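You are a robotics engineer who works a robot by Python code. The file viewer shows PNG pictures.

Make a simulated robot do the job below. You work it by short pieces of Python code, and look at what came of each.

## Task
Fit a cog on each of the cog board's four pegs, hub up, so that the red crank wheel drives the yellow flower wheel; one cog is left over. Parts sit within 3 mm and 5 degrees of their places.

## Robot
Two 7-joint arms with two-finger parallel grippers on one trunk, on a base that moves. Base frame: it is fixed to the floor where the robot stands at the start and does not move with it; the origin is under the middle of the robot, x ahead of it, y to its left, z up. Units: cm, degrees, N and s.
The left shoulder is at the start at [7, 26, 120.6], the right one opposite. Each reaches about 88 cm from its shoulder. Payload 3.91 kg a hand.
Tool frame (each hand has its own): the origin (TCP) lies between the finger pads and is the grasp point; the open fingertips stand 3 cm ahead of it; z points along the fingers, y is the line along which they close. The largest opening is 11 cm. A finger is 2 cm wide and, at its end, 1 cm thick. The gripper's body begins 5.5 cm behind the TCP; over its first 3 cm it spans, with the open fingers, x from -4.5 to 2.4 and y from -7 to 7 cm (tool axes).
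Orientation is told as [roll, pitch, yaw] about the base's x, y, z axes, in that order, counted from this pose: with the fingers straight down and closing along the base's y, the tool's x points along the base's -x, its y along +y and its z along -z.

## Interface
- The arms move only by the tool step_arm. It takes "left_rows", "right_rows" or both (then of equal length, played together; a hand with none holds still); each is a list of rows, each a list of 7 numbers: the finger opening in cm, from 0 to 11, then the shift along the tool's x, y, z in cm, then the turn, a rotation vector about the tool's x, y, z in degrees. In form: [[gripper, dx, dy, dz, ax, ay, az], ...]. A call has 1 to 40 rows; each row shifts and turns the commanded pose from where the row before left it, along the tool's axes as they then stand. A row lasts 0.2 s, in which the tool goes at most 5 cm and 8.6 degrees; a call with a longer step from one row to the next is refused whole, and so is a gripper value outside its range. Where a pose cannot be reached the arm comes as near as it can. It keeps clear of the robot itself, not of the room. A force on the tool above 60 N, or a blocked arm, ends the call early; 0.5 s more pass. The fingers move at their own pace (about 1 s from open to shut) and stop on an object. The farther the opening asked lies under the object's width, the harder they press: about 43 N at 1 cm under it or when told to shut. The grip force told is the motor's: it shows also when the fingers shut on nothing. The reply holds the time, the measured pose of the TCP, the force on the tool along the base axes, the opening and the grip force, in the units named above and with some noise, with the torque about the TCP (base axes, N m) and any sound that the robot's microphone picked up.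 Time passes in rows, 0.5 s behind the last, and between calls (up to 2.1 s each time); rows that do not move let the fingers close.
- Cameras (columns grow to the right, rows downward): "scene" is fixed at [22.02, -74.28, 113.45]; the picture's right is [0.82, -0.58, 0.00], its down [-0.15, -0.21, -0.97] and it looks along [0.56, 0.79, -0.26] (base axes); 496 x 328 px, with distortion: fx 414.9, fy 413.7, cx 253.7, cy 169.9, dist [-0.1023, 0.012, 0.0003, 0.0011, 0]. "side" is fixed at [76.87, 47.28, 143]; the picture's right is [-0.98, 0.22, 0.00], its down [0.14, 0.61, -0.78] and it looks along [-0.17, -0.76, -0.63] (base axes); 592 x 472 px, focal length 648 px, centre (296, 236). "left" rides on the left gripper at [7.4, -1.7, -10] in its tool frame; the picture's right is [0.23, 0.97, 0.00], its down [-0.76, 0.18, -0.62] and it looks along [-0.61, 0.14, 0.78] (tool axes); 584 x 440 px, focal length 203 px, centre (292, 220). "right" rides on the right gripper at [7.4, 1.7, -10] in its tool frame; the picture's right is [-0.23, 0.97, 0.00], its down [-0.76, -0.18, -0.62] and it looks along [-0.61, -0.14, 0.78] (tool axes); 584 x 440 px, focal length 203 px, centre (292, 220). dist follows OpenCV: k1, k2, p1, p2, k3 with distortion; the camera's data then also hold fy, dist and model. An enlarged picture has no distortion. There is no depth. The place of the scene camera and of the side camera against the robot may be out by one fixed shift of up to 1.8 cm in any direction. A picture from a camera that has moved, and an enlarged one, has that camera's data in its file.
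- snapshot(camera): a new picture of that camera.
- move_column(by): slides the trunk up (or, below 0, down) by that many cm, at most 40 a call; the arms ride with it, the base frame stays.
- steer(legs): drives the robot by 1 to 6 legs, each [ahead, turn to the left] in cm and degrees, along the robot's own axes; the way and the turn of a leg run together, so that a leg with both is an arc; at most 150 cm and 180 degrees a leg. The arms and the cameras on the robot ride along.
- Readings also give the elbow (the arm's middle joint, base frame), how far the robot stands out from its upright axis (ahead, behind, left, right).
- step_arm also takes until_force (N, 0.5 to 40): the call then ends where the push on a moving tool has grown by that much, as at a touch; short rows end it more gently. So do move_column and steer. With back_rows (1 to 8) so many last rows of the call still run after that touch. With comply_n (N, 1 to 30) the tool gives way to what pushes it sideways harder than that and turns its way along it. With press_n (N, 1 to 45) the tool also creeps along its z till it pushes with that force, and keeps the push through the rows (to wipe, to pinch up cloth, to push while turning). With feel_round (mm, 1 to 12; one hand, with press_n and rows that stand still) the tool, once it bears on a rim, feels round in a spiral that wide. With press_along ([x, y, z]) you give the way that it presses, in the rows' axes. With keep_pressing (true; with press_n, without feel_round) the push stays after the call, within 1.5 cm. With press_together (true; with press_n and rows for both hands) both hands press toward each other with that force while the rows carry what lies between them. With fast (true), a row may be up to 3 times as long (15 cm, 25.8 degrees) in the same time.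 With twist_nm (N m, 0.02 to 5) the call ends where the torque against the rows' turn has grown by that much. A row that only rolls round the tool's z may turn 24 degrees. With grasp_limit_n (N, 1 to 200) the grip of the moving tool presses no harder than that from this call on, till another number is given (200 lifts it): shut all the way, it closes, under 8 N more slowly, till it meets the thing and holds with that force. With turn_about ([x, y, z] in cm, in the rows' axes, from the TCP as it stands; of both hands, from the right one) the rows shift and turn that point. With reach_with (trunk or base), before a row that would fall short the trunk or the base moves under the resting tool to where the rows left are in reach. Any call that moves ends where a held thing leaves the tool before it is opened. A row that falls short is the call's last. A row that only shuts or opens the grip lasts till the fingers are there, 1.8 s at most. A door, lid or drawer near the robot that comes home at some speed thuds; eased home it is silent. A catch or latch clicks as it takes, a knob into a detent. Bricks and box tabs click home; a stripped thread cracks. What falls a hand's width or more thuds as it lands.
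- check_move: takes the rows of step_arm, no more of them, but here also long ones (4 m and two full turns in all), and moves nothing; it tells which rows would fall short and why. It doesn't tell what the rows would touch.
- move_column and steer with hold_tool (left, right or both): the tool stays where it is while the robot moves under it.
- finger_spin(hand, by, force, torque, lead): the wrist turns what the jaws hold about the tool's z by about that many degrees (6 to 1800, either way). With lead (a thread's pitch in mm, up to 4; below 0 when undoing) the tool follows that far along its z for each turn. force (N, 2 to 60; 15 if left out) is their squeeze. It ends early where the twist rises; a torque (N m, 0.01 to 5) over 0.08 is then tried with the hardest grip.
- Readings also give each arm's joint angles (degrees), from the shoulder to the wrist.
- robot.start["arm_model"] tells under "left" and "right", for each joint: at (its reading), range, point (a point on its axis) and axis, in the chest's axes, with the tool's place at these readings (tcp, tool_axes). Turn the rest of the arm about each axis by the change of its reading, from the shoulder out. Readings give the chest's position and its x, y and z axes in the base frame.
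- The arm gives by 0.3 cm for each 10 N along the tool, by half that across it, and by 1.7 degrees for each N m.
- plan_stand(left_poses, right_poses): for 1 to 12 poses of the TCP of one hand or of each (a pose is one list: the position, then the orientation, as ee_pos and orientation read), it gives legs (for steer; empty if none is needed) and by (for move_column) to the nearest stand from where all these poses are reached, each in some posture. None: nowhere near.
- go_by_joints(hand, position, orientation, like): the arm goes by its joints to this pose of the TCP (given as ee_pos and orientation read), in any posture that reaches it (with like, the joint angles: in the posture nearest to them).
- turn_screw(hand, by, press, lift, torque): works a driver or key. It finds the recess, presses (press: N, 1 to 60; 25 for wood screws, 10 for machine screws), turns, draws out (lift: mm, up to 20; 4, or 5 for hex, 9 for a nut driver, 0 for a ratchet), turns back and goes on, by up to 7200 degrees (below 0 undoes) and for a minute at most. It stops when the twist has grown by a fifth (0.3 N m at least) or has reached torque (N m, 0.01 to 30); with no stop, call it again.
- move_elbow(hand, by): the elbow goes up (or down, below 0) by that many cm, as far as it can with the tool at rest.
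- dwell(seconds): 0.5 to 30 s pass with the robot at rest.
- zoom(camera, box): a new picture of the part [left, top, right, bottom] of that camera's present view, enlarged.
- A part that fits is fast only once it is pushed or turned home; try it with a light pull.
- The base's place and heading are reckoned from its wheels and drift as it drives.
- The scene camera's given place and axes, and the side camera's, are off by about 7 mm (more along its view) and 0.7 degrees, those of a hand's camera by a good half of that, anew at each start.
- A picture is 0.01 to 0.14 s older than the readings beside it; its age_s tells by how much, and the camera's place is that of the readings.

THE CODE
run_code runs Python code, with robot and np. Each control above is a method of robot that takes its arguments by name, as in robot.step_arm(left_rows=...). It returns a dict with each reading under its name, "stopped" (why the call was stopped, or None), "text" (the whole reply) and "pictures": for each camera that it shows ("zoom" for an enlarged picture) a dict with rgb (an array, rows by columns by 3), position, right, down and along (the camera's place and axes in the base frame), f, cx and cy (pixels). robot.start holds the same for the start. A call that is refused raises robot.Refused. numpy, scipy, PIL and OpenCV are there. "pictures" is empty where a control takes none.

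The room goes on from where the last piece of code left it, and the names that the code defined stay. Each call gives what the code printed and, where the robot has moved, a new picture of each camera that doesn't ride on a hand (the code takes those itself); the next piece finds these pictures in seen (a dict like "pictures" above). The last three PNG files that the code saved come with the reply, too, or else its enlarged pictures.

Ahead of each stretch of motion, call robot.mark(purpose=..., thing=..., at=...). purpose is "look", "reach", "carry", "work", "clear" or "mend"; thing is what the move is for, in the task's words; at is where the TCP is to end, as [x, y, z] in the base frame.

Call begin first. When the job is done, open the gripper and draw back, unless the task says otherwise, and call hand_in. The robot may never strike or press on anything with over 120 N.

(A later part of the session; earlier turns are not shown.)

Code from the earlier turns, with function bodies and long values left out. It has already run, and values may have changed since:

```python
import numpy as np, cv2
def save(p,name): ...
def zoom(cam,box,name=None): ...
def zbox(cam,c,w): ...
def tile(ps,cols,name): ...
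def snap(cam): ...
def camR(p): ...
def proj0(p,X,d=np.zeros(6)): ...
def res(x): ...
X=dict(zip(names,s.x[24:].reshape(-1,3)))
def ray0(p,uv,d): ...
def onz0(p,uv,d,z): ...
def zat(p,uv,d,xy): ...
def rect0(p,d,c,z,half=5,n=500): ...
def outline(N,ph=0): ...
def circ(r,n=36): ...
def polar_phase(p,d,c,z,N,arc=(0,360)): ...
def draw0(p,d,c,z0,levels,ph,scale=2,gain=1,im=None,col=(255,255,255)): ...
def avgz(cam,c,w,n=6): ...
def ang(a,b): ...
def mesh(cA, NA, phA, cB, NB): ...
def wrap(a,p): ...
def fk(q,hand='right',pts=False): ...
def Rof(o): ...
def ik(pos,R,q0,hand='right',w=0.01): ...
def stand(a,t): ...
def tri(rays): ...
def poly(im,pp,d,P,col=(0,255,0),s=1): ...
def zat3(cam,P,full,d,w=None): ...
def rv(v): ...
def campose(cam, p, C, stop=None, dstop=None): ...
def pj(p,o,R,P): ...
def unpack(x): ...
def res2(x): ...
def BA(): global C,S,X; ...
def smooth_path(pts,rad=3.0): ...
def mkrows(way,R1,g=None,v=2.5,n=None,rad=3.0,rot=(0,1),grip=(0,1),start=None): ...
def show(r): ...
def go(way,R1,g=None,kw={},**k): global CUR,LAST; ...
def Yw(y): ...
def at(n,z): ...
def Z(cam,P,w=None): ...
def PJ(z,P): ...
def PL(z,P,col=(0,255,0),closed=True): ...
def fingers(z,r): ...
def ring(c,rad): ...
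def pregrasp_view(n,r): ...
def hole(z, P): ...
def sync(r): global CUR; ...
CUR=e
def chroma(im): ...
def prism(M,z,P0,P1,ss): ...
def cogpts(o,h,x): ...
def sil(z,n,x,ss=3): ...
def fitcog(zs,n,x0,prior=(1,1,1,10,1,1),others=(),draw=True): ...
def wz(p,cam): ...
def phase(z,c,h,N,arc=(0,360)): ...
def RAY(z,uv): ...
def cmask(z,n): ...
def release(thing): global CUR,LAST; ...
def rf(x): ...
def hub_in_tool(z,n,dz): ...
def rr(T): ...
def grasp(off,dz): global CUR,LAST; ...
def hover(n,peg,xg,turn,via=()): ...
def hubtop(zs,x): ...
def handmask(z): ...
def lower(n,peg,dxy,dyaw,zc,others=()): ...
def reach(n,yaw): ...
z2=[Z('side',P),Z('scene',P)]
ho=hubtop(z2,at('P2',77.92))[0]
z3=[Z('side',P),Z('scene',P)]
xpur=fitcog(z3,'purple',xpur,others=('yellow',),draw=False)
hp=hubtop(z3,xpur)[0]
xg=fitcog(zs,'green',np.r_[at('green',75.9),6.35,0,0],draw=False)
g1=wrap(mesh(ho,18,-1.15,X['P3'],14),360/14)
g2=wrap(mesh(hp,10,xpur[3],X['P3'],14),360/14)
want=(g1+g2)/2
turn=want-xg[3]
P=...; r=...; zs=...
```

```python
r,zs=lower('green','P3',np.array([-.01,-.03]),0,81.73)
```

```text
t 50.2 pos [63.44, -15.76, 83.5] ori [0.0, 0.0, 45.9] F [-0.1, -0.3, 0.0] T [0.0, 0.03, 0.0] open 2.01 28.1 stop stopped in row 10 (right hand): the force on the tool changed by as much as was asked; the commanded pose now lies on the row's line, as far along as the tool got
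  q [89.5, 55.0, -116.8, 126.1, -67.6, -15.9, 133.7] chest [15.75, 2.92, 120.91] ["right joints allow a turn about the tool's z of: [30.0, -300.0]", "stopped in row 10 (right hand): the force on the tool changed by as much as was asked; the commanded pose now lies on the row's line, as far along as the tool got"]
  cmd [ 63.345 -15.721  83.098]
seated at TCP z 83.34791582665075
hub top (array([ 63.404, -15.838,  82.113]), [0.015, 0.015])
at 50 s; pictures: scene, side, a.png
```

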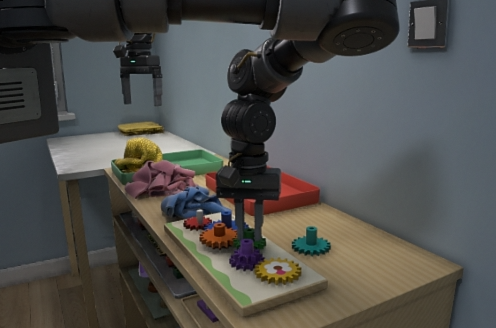

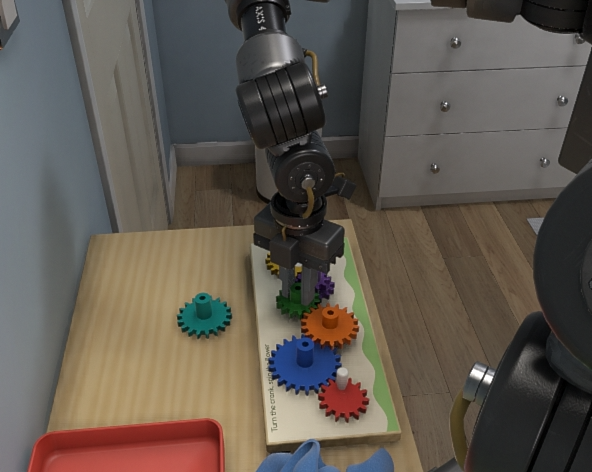

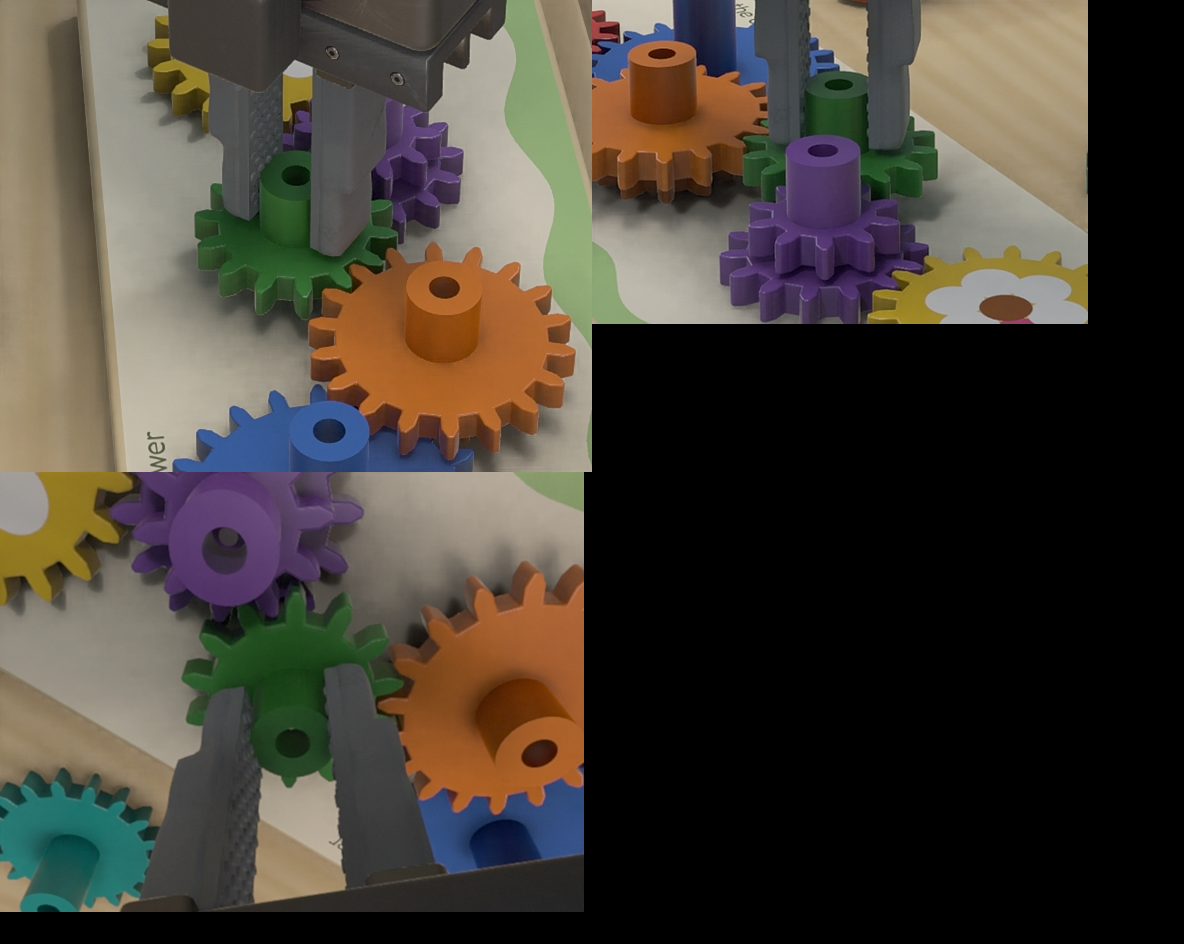

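```python
release('green cog')
end=np.r_[CUR['p'][:2],103]
robot.mark(purpose='clear',thing='green cog',at=[float(v) for v in end])
k=dict(grip=(.2,.9)); c=robot.check_move(right_rows=mkrows([end],CUR['R'],11,**k)[0])['text']; print(c); assert c.startswith('every')
r=go([end],CUR['R'],11,**k)
for n,peg in [('blue','P1'),('orange','P2'),('green','P3'),('purple','P4')]:
    P=at(peg,80); z2=[Z('side',P),Z('scene',P)]; h=hubtop(z2,at(peg,77.92))[0]; print(n,h,'off peg',round(float(np.linalg.norm(h[:2]-X[peg][:2])),2))
z2=[Z('side',X['teal']),Z('scene',X['teal'])]; print('teal moved',hubtop(z2,at('teal',75.9))[0]-X['teal'])
zz=[Z('side',at('P2',80),230),Z('scene',at('P3',80),150),Z('right',at('P4',80),130),Z('right',at('P1',80),130)]
tile([z['im'] for z in zz],2,'a.png')
```

```text
t 51.0 pos [63.46, -15.76, 83.48] ori [0.0, -0.1, 45.4] F [0.0, -0.8, -0.1] T [-0.01, 0.02, -0.02] open 3.4 0.0 stop None
  q [89.4, 55.0, -116.7, 126.1, -67.6, -15.9, 134.1] chest [15.76, 2.93, 120.92] ["right joints allow a turn about the tool's z of: [30.0, -300.0]"]
every row is in reach
t 53.1 pos [63.34, -15.78, 103.05] ori [0.0, -0.2, 45.4] F [-0.6, 0.3, -0.2] T [-0.03, 0.01, -0.02] open 10.98 0.0 stop None
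  q [127.5, 56.0, -120.3, 137.9, -76.1, 14.5, 144.5] chest [15.63, 3.04, 121.01] ["right joints allow a turn about the tool's z of: [20.0, -310.0]"]
  cmd [ 63.345 -15.721 103.   ]
blue [64.779 -5.696 82.113] off peg 0.05
orange [ 60.266 -10.329  82.115] off peg 0.06
green [ 63.404 -15.851  82.109] off peg 0.05
purple [ 60.237 -19.499  82.108] off peg 0.07
teal moved [0.012 0.002 0.017]
at 53 s; pictures: scene, side, a.png
```

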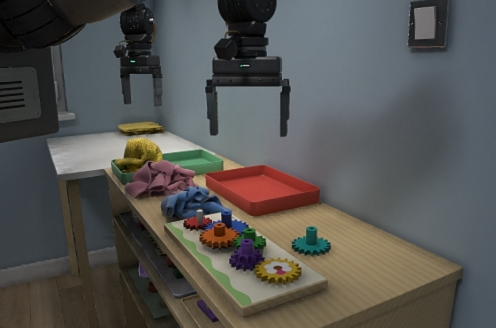

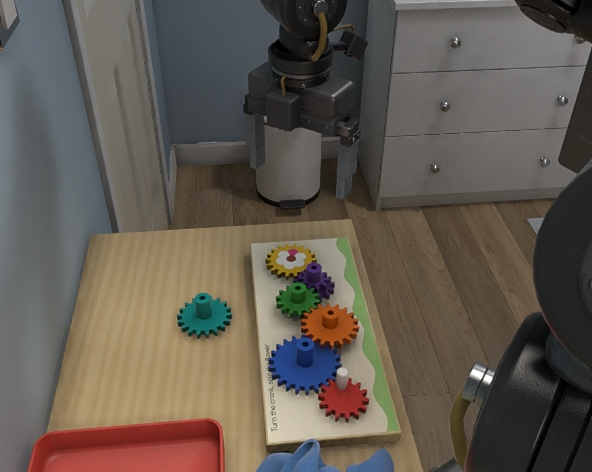

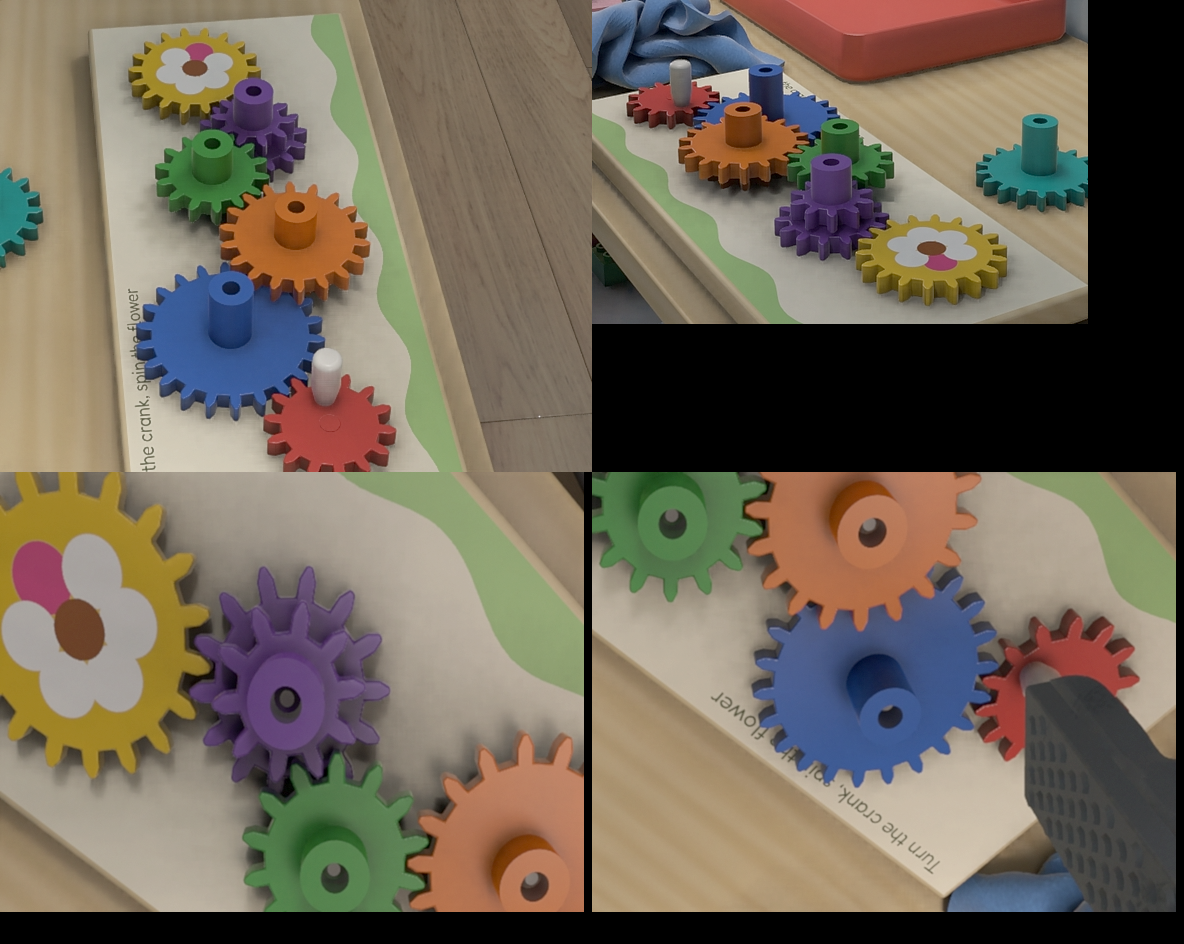

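```python
P=(at('P3',80.1)+at('P4',80.1))/2
def rect(z,c,half=5,n=700):
    g=(np.arange(n)-(n-1)/2)*2*half/n; xx,yy=np.meshgrid(g,-g)
    uv=PJ(z,np.c_[c[0]+xx.ravel(),c[1]+yy.ravel(),np.full(n*n,c[2])]).astype(np.float32).reshape(n,n,2)
    return cv2.remap(z['im'],uv[...,0],uv[...,1],cv2.INTER_CUBIC)
za,zb=Z('right',P,70),Z('side',P,70)
tile([rect(za,P),rect(zb,P),za['im'],zb['im']],2,'a.png')
```

```text
at 53 s; pictures: a.png
```

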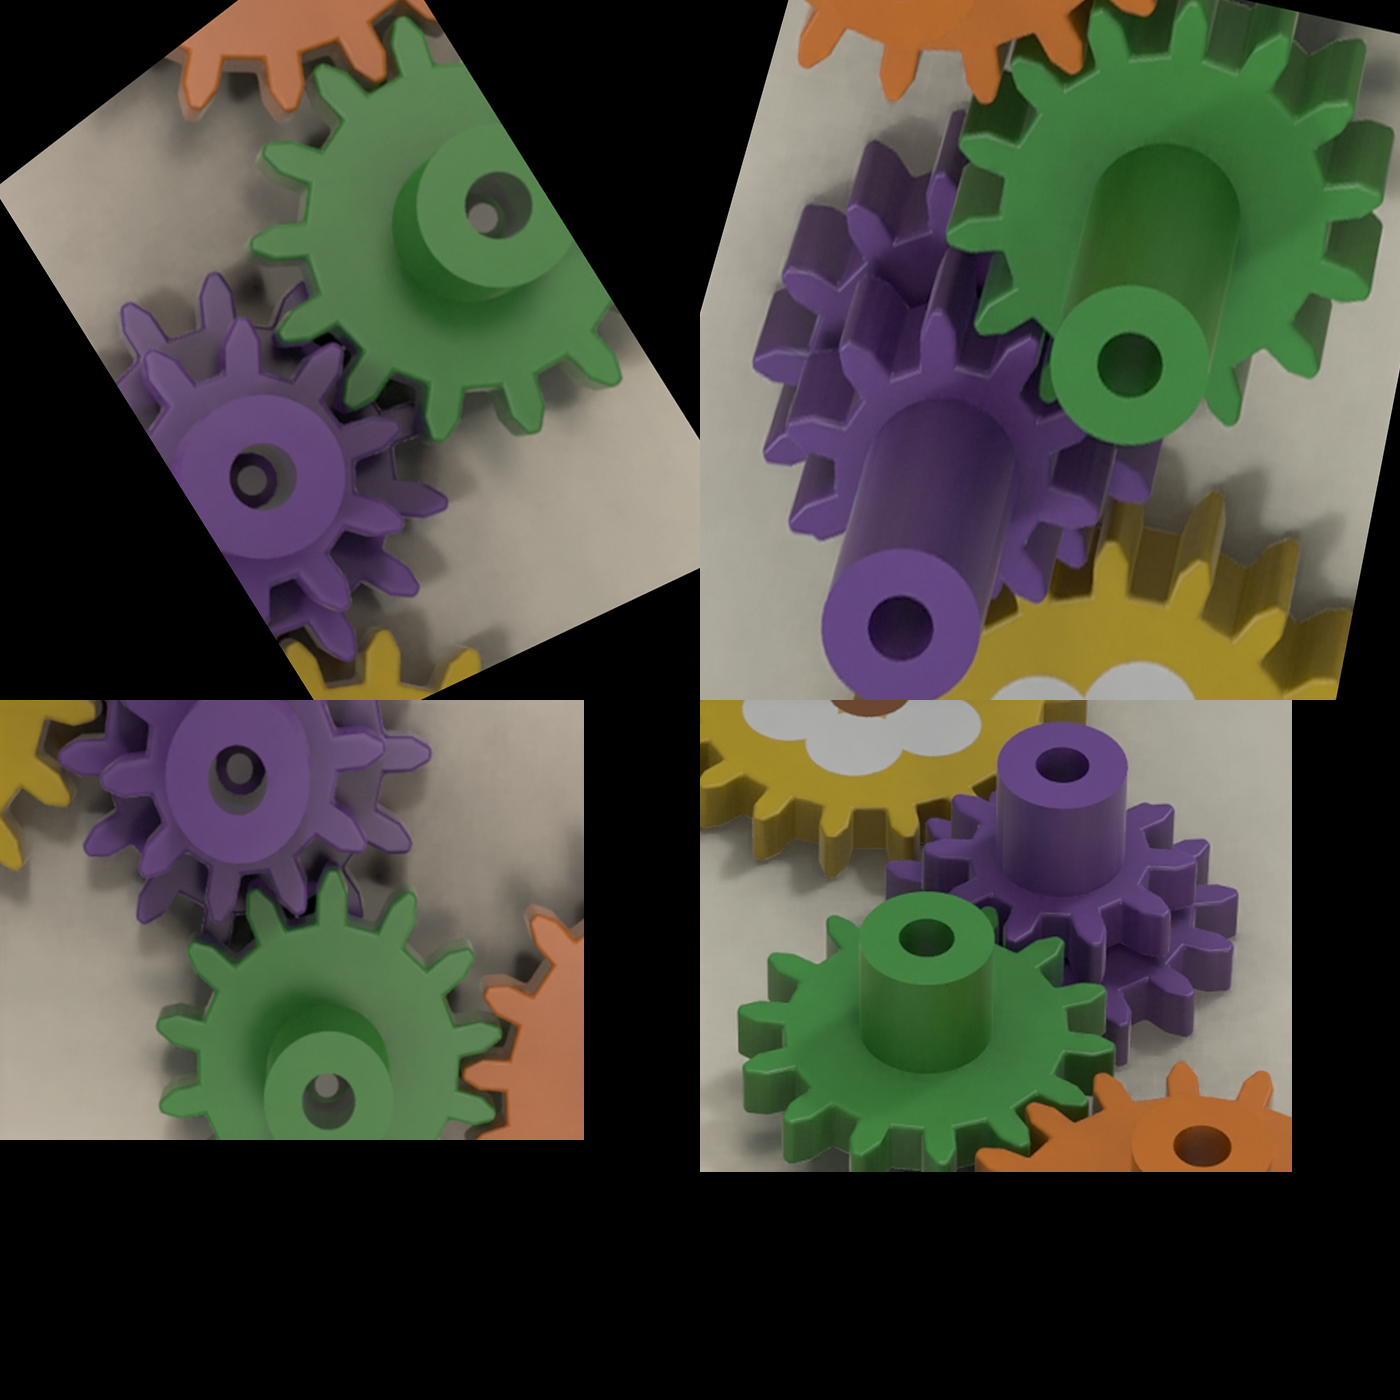

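Request:
hand_in()

```text
Handed in.
```

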